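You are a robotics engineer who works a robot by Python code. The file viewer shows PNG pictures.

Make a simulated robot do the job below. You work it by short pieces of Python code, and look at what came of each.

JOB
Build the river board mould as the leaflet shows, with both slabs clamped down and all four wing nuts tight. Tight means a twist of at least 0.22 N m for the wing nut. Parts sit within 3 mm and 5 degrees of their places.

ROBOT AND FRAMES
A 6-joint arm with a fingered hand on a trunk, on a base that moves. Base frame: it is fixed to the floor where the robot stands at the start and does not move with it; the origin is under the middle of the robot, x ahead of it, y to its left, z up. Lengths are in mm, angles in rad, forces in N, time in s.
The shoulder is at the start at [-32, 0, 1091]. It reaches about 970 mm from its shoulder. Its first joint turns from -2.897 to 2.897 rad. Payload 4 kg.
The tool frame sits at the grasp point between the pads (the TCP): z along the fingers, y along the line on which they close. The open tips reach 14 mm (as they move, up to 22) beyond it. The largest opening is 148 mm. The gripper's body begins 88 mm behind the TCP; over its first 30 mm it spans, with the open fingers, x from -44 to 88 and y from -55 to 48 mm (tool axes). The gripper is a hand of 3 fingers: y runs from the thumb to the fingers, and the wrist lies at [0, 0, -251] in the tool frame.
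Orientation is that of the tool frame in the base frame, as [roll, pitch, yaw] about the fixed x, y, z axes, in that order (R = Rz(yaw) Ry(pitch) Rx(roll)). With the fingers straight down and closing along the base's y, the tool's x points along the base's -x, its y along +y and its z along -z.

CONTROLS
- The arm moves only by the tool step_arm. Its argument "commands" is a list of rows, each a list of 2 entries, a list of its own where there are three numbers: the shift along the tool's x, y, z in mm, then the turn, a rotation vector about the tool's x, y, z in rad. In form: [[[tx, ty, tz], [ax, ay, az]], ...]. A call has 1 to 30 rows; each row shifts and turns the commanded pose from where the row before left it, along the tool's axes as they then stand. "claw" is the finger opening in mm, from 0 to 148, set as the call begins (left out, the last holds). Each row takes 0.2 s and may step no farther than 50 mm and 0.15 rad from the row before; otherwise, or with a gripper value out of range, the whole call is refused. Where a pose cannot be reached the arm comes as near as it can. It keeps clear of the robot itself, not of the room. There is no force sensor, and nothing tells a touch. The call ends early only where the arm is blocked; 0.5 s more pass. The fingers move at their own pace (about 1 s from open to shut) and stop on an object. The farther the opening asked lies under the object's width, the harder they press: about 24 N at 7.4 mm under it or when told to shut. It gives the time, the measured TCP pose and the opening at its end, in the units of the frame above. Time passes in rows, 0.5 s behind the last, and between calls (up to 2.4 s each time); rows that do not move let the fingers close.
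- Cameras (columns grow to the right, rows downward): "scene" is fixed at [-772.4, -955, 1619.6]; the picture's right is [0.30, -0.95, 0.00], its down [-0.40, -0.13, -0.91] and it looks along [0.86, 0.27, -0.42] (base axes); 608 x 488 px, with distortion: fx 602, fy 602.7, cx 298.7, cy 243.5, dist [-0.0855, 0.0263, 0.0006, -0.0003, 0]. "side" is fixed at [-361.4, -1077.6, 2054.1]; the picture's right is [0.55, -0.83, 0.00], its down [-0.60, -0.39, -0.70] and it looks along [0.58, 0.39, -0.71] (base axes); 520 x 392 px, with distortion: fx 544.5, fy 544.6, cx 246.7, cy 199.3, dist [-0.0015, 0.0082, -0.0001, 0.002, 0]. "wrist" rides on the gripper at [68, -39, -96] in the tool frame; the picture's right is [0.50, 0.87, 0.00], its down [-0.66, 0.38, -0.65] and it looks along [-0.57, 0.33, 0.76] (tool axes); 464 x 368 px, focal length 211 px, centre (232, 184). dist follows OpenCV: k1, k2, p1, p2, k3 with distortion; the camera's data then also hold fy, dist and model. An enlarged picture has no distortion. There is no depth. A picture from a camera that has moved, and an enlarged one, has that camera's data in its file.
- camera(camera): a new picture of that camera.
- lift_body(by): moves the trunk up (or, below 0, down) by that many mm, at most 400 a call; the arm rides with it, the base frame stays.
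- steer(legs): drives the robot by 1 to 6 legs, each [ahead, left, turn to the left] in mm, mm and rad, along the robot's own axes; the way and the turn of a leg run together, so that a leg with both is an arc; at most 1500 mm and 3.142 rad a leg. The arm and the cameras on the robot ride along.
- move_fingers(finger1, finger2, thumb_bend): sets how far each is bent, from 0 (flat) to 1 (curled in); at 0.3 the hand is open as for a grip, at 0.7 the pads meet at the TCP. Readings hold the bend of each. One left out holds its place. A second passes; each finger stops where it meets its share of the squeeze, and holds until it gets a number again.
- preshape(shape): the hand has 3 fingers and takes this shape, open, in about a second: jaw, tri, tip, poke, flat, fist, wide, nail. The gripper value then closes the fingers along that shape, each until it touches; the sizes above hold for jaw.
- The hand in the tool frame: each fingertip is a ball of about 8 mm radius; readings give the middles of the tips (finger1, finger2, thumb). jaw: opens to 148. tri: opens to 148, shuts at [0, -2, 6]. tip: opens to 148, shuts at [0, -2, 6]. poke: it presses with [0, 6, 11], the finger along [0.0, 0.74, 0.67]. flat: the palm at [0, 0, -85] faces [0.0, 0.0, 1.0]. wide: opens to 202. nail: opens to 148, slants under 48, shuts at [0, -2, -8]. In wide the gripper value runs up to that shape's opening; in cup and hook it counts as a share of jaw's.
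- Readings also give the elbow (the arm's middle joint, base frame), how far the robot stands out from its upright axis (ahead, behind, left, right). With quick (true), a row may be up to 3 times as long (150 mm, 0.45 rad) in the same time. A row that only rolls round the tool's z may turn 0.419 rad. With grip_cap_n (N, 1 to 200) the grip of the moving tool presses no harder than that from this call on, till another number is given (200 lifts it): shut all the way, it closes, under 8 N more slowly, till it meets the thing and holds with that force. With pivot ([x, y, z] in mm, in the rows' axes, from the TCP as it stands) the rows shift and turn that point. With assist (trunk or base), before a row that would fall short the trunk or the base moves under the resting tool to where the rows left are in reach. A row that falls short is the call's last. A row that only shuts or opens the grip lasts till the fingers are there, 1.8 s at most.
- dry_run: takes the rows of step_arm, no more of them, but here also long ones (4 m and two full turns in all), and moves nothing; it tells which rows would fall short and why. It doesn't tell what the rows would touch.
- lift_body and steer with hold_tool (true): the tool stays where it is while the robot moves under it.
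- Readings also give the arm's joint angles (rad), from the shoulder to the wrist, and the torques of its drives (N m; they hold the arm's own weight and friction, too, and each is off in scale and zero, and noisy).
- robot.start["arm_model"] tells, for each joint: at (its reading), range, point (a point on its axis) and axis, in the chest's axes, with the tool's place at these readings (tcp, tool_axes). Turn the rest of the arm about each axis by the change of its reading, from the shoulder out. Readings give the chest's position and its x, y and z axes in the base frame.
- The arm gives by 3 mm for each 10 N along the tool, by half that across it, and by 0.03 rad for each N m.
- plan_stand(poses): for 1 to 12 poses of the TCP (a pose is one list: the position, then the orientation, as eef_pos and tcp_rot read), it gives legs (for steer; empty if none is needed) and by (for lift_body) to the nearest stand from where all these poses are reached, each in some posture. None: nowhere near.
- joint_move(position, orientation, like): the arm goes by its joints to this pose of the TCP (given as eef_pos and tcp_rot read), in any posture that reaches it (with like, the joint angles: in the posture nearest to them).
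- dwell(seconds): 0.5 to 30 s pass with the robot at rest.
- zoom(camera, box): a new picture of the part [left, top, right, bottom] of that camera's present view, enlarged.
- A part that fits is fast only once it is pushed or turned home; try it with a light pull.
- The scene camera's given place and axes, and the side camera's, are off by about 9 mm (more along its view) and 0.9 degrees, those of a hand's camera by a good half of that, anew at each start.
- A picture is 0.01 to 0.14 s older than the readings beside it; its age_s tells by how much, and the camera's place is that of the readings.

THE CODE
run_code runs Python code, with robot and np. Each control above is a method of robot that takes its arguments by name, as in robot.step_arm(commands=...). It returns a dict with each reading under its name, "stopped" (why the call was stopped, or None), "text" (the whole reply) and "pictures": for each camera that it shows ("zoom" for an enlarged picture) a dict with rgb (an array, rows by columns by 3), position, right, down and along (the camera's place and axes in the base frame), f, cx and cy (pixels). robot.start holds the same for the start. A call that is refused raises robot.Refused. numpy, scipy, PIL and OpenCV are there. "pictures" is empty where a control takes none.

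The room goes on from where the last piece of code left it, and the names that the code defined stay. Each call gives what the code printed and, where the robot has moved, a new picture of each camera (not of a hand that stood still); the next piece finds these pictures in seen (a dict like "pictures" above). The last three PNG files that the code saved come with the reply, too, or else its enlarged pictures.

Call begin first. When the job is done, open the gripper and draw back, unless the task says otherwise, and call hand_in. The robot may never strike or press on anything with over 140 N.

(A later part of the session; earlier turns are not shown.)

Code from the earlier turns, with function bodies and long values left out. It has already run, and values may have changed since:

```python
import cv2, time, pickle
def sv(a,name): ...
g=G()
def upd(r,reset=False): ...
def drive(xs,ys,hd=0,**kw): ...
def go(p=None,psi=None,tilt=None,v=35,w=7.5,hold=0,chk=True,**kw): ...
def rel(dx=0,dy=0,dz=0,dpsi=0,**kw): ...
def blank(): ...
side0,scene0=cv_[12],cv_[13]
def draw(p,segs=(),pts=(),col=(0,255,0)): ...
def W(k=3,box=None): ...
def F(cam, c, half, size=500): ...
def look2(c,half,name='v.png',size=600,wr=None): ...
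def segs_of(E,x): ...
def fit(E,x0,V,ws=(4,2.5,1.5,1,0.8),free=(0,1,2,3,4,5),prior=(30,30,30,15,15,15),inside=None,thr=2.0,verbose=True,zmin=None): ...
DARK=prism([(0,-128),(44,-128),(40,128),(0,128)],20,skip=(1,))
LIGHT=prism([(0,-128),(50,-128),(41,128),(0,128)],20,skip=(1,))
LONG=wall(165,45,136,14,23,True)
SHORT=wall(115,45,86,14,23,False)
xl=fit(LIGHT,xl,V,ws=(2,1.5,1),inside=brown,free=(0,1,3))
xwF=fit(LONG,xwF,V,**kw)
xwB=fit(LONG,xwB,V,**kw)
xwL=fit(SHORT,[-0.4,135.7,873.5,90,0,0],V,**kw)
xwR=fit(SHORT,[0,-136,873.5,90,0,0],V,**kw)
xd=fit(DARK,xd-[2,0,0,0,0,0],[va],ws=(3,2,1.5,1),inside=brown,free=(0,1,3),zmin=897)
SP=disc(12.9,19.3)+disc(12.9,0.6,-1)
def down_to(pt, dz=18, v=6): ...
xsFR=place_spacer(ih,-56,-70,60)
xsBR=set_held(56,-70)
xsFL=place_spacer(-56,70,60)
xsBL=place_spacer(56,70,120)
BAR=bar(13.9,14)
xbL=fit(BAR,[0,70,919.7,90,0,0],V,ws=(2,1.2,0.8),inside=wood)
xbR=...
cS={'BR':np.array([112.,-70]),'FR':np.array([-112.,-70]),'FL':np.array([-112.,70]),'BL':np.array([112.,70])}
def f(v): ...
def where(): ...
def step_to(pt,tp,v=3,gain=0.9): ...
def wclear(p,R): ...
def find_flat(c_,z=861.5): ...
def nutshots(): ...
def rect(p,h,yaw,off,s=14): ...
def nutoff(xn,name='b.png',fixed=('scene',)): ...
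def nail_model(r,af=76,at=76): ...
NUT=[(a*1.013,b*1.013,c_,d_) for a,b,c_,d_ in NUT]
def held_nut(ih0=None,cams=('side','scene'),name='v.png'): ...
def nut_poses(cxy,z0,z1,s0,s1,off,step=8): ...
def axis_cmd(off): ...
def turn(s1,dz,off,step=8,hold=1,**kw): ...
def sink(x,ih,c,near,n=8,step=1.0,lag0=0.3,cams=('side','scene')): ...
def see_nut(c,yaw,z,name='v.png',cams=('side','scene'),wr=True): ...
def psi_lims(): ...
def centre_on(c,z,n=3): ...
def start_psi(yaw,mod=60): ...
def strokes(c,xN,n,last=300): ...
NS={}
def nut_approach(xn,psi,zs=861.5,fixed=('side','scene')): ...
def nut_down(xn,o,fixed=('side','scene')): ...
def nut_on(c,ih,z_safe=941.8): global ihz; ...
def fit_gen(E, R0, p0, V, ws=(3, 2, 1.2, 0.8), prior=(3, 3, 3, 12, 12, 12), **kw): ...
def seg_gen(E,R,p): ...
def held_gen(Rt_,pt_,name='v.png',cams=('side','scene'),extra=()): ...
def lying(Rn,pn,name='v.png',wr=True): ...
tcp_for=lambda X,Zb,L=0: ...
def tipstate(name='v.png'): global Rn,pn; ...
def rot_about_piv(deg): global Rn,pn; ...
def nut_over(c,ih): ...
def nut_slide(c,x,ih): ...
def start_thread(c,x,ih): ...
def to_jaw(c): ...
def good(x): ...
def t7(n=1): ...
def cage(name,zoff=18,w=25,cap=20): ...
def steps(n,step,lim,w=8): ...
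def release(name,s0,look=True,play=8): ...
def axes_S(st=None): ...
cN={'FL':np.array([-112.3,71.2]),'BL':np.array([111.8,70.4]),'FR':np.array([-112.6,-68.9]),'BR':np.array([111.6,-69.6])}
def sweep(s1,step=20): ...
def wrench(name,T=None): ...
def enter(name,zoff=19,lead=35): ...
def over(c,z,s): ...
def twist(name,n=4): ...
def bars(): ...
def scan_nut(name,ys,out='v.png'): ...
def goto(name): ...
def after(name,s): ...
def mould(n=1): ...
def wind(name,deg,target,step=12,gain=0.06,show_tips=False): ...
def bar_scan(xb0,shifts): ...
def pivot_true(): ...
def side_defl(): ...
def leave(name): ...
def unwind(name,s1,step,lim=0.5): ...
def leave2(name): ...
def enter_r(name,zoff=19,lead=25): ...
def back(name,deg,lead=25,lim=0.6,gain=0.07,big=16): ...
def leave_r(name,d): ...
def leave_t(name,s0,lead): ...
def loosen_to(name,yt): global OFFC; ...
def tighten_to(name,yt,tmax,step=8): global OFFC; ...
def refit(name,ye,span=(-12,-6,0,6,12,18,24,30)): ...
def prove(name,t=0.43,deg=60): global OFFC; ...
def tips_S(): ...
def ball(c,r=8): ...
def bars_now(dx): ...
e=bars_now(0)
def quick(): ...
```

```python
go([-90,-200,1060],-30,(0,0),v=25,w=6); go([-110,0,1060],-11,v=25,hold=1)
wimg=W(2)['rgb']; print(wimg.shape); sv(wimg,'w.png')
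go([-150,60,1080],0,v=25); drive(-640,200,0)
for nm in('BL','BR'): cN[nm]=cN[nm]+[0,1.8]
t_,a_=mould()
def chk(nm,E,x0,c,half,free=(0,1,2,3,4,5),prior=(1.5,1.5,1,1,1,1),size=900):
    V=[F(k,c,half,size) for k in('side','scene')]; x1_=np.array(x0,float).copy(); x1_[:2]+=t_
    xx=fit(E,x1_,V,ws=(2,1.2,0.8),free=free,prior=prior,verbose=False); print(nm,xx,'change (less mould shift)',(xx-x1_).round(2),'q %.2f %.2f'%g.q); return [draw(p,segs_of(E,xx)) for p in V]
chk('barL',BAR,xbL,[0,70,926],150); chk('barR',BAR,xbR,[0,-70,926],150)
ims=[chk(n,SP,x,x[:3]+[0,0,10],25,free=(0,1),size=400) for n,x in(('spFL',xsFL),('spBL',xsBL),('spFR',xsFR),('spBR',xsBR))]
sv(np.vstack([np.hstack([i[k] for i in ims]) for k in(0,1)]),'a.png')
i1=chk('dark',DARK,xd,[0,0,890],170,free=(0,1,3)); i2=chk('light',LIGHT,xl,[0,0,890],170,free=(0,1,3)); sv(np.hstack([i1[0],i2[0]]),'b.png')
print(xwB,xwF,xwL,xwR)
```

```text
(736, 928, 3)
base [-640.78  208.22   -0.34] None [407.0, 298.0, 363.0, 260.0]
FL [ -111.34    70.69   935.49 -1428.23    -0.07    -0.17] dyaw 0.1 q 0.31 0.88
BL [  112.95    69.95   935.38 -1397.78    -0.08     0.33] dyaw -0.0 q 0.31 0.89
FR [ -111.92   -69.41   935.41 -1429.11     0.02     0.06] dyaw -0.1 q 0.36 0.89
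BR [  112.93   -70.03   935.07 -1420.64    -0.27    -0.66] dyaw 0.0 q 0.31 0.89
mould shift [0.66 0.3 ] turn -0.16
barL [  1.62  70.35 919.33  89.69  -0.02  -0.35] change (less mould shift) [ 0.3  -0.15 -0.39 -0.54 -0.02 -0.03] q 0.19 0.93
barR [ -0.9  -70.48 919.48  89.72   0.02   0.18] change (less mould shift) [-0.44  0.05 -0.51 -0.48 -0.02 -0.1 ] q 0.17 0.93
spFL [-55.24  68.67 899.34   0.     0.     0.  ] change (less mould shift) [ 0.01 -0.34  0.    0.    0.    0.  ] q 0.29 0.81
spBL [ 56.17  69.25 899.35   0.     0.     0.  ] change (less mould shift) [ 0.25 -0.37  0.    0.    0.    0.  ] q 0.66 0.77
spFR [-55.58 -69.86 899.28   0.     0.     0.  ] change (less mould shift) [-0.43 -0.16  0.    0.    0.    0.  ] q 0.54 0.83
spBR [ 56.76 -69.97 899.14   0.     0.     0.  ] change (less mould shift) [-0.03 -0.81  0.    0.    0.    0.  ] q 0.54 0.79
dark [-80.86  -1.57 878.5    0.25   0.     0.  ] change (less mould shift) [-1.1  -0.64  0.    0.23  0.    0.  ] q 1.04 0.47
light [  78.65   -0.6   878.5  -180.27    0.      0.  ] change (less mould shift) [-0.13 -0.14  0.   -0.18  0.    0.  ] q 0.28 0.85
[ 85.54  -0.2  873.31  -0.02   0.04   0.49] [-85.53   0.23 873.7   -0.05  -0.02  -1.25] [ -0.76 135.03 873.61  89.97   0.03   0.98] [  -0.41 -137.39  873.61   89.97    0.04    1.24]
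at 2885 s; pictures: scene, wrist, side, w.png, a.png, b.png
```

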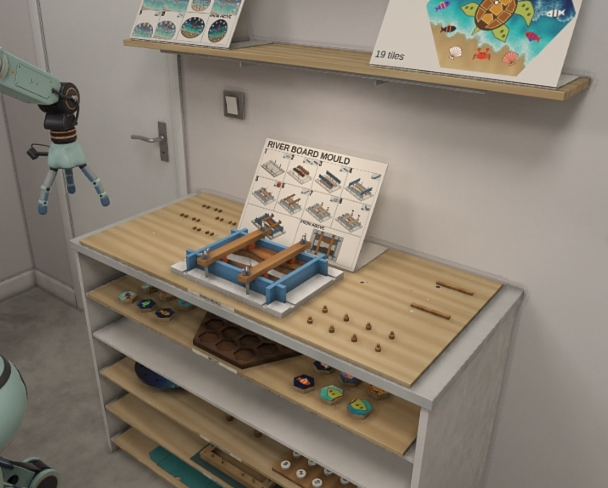

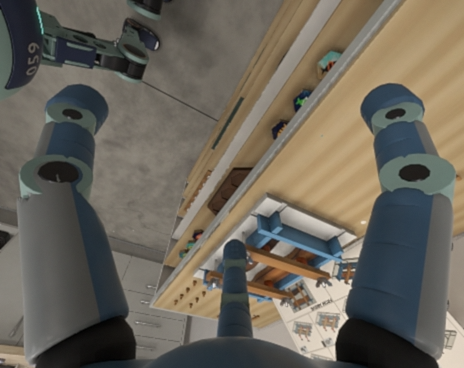

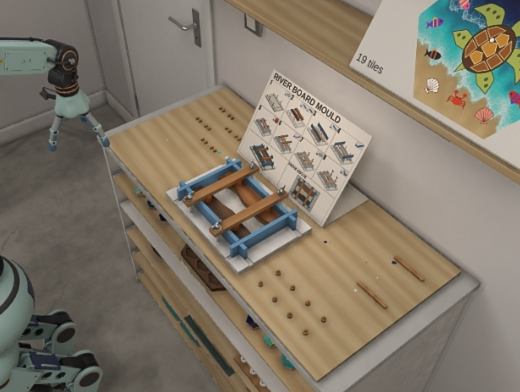

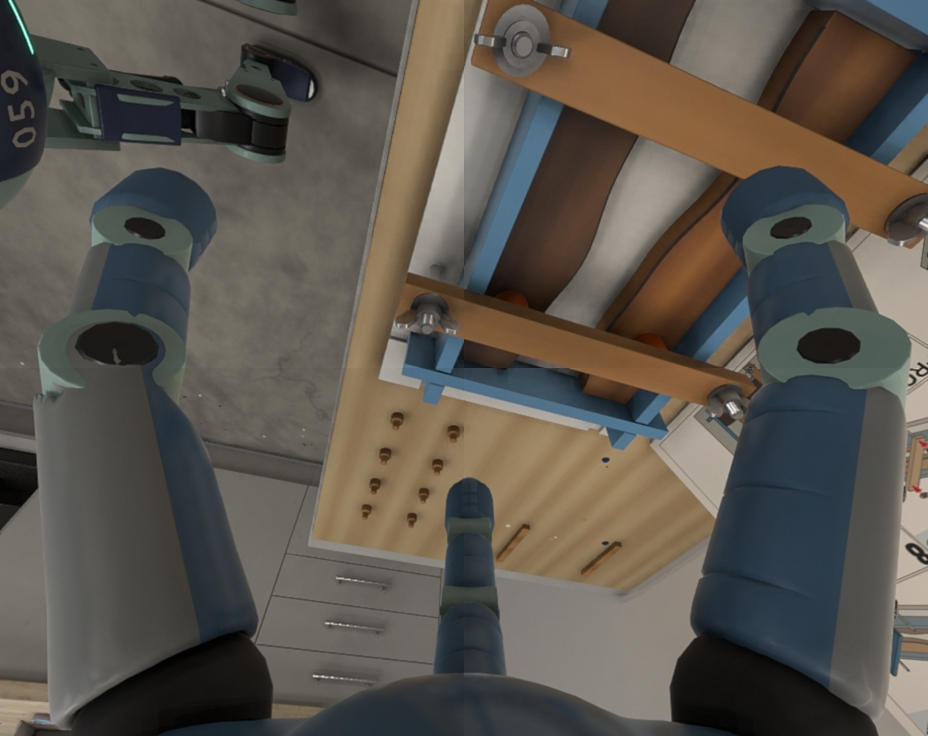

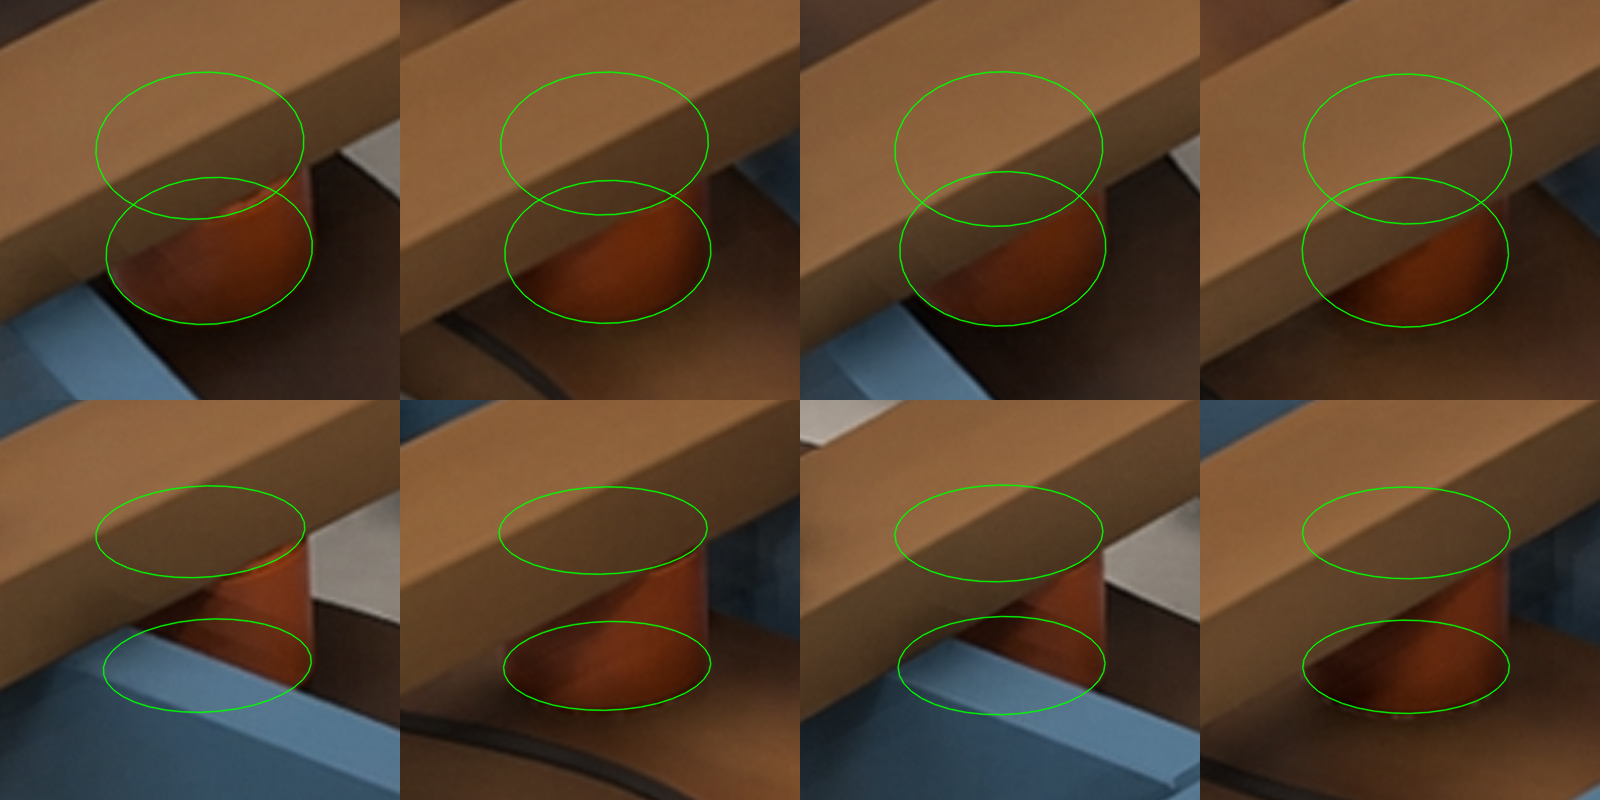

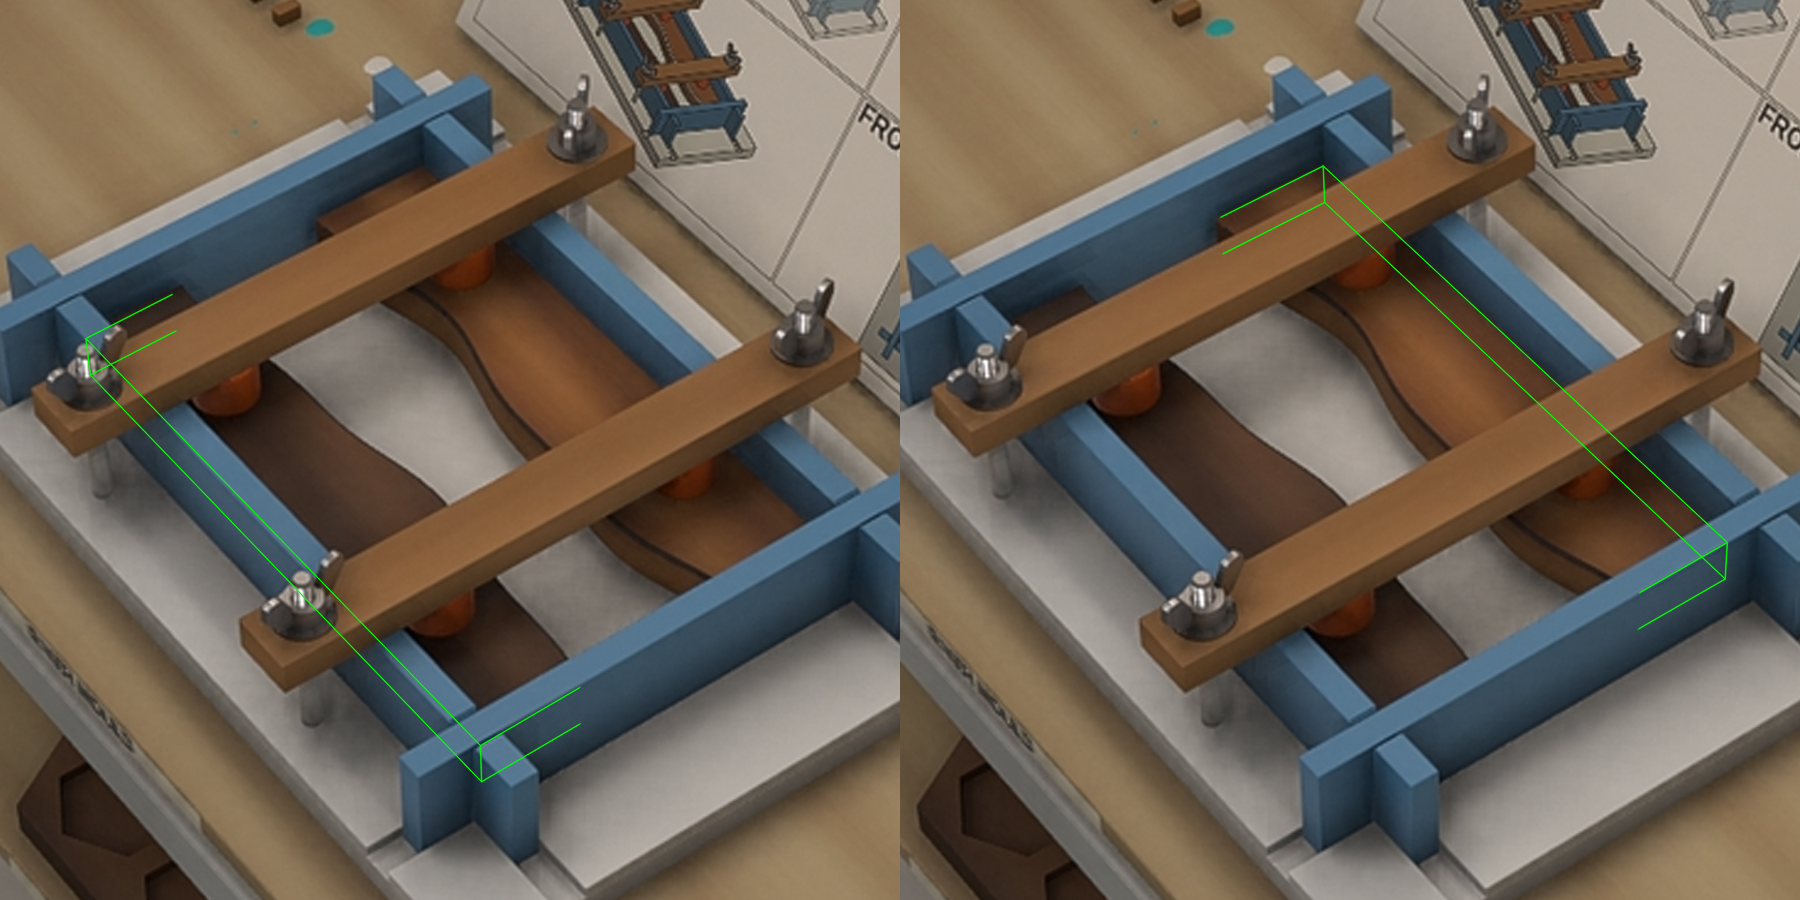

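```python
upd(robot.dwell(seconds=5)); t_,a_=mould()
i1=chk('wallB',LONG,xwB,[85,0,900],180); i2=chk('wallF',LONG,xwF,[-85,0,900],180); i3=chk('wallL',SHORT,xwL,[0,136,900],140); i4=chk('wallR',SHORT,xwR,[0,-136,900],140)
xd_=xd.copy(); xd_[:2]+=t_
ends=[draw(F(k,[-55,122,899],40,450),segs_of(DARK,xd_)) for k in('side','scene')]+[F(k,[-55,122,899],40,450)['rgb'] for k in('side','scene')]
sv(np.vstack([np.hstack([cv2.resize(i[0],(450,450),interpolation=cv2.INTER_AREA) for i in(i1,i2,i3,i4)]),np.hstack(ends)]),'a.png')
s0_=scene0['rgb'] if isinstance(scene0,dict) else scene0; d0_=side0['rgb'] if isinstance(side0,dict) else side0
sn=robot.camera(camera='scene')['pictures']['scene']['rgb']; dn=robot.camera(camera='side')['pictures']['side']['rgb']
def rs(a): return cv2.resize(a,(800,630),interpolation=cv2.INTER_CUBIC)
sv(np.vstack([np.hstack([rs(s0_),rs(sn)]),np.hstack([rs(d0_),rs(dn)])]),'b.png')
```

```text
FL [ -111.33    70.72   935.49 -1428.25    -0.03    -0.15] dyaw -0.0 q 0.34 0.86
BL [  112.98    69.98   935.37 -1397.73    -0.18     0.44] dyaw 0.0 q 0.33 0.89
FR [ -111.76   -69.23   935.34 -1429.09     0.06     0.02] dyaw 0.0 q 0.34 0.90
BR [  113.     -69.97   934.92 -1420.6     -0.31    -0.52] dyaw 0.0 q 0.27 0.90
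mould shift [0.72 0.37] turn -0.16
wallB [ 86.66  -0.03 873.38  -0.28  -0.08  -0.07] change (less mould shift) [ 0.39 -0.21  0.07 -0.27 -0.12 -0.56] q 0.37 0.74
wallF [-84.29   0.84 873.7   -0.22  -0.02  -2.12] change (less mould shift) [ 0.52  0.23  0.   -0.18 -0.   -0.86] q 0.45 0.77
wallL [  0.58 135.86 873.44  89.85   0.07   0.48] change (less mould shift) [ 0.63  0.45 -0.17 -0.12  0.03 -0.5 ] q 0.18 0.89
wallR [  -0.36 -137.17  873.8    89.83    0.05    0.84] change (less mould shift) [-0.67 -0.15  0.19 -0.14  0.01 -0.41] q 0.24 0.83
at 2890 s; pictures: scene, wrist, side, a.png, b.png
```

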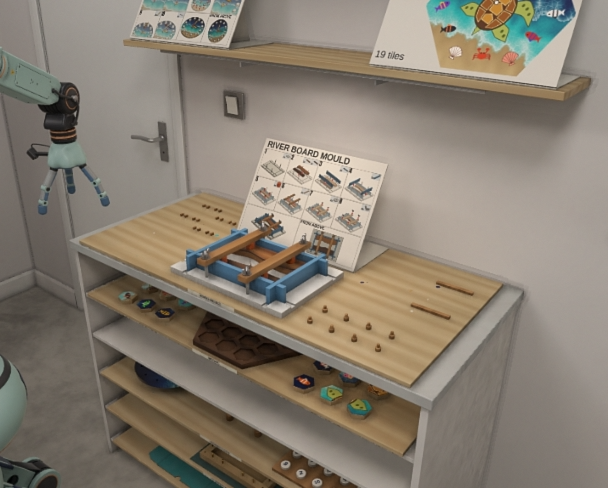

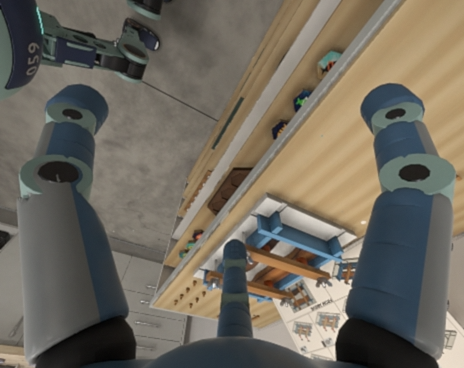

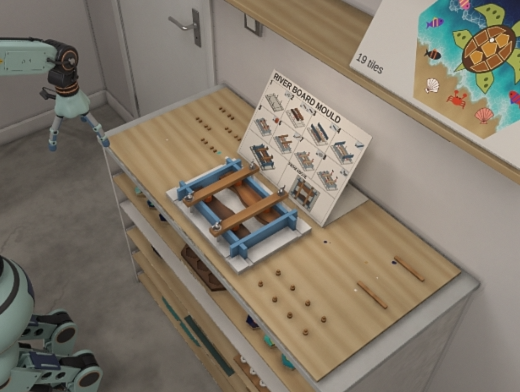

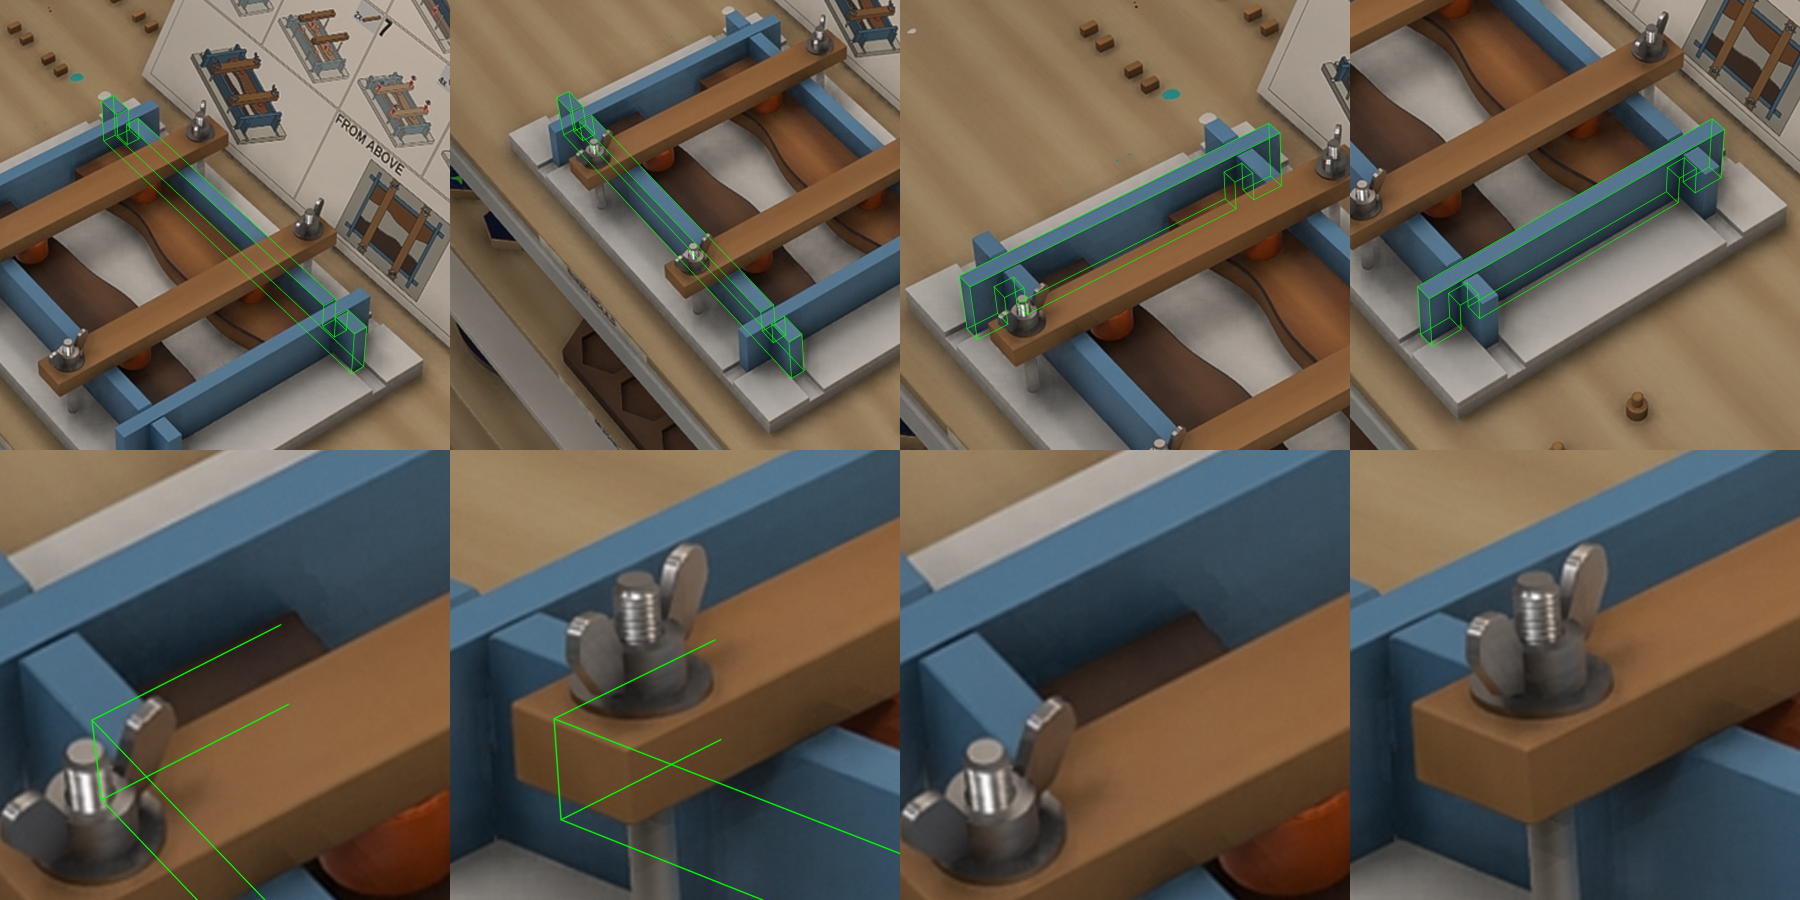

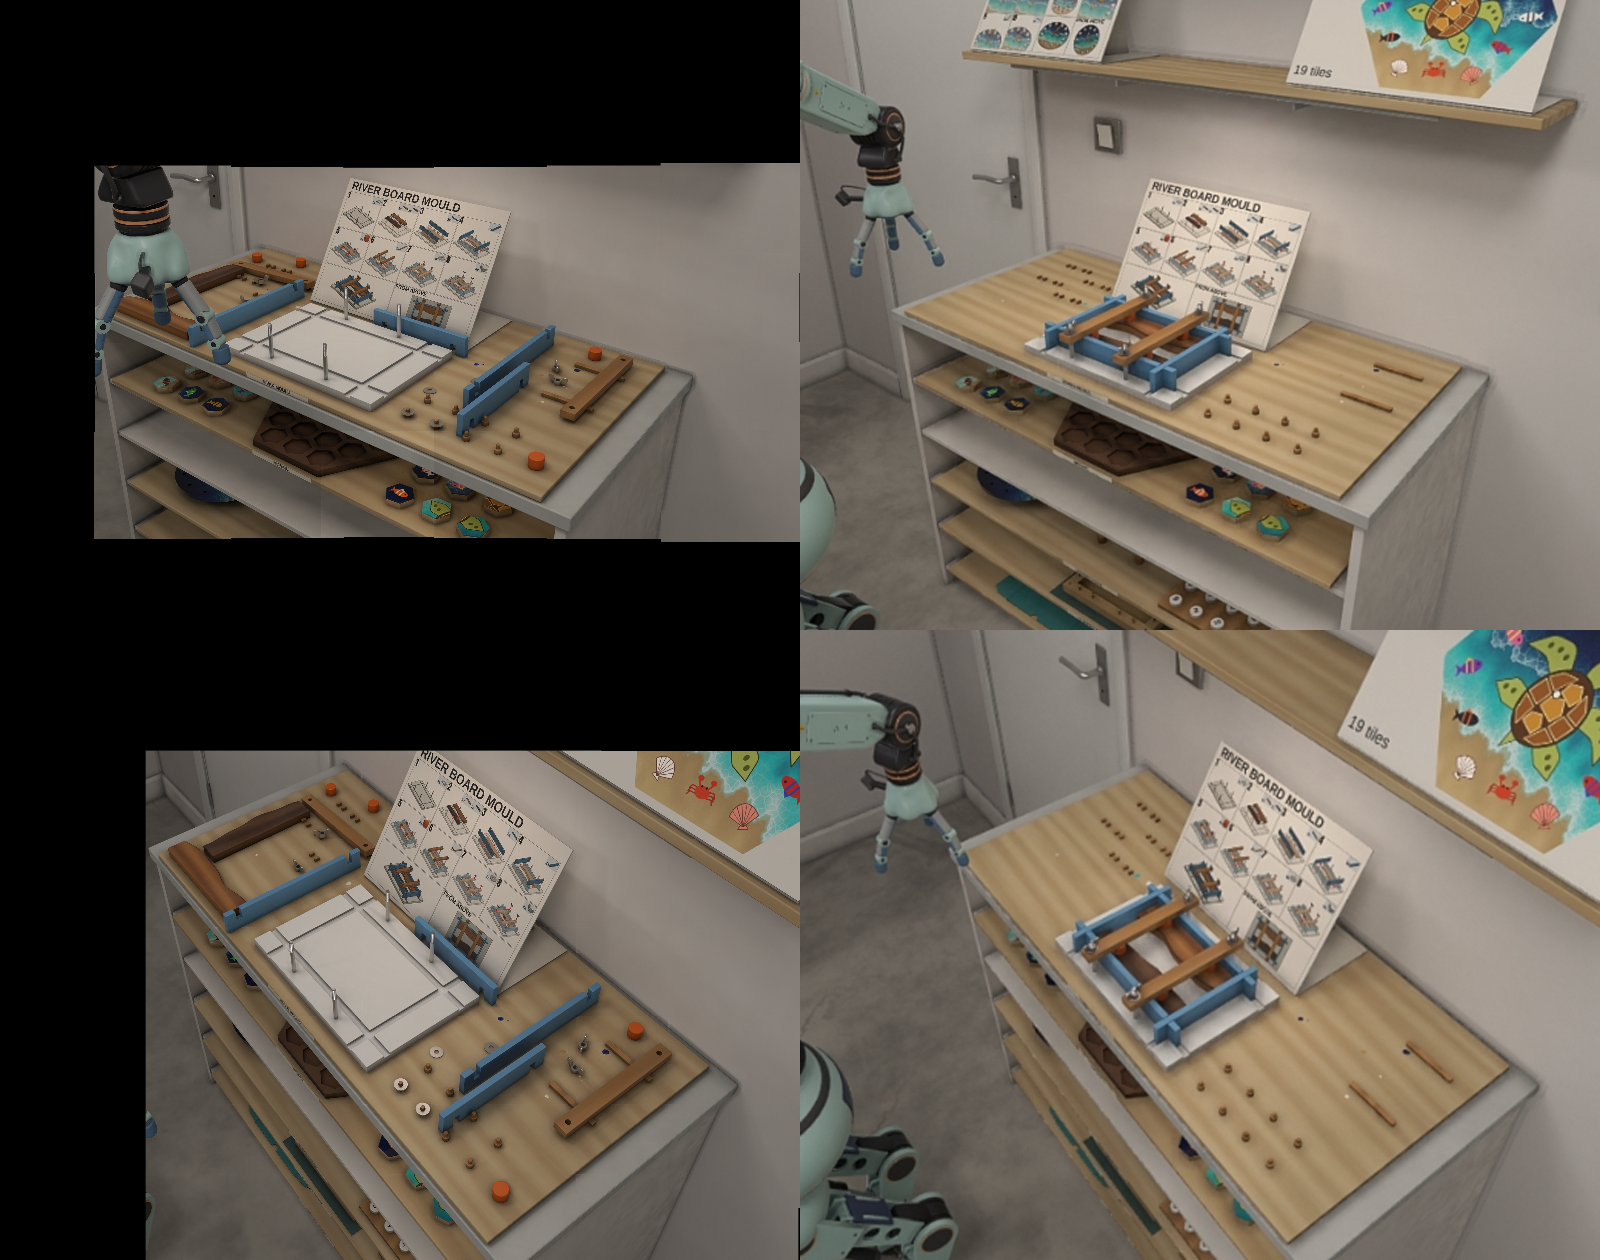

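Request:
hand_in()

```text
Handed in.
```

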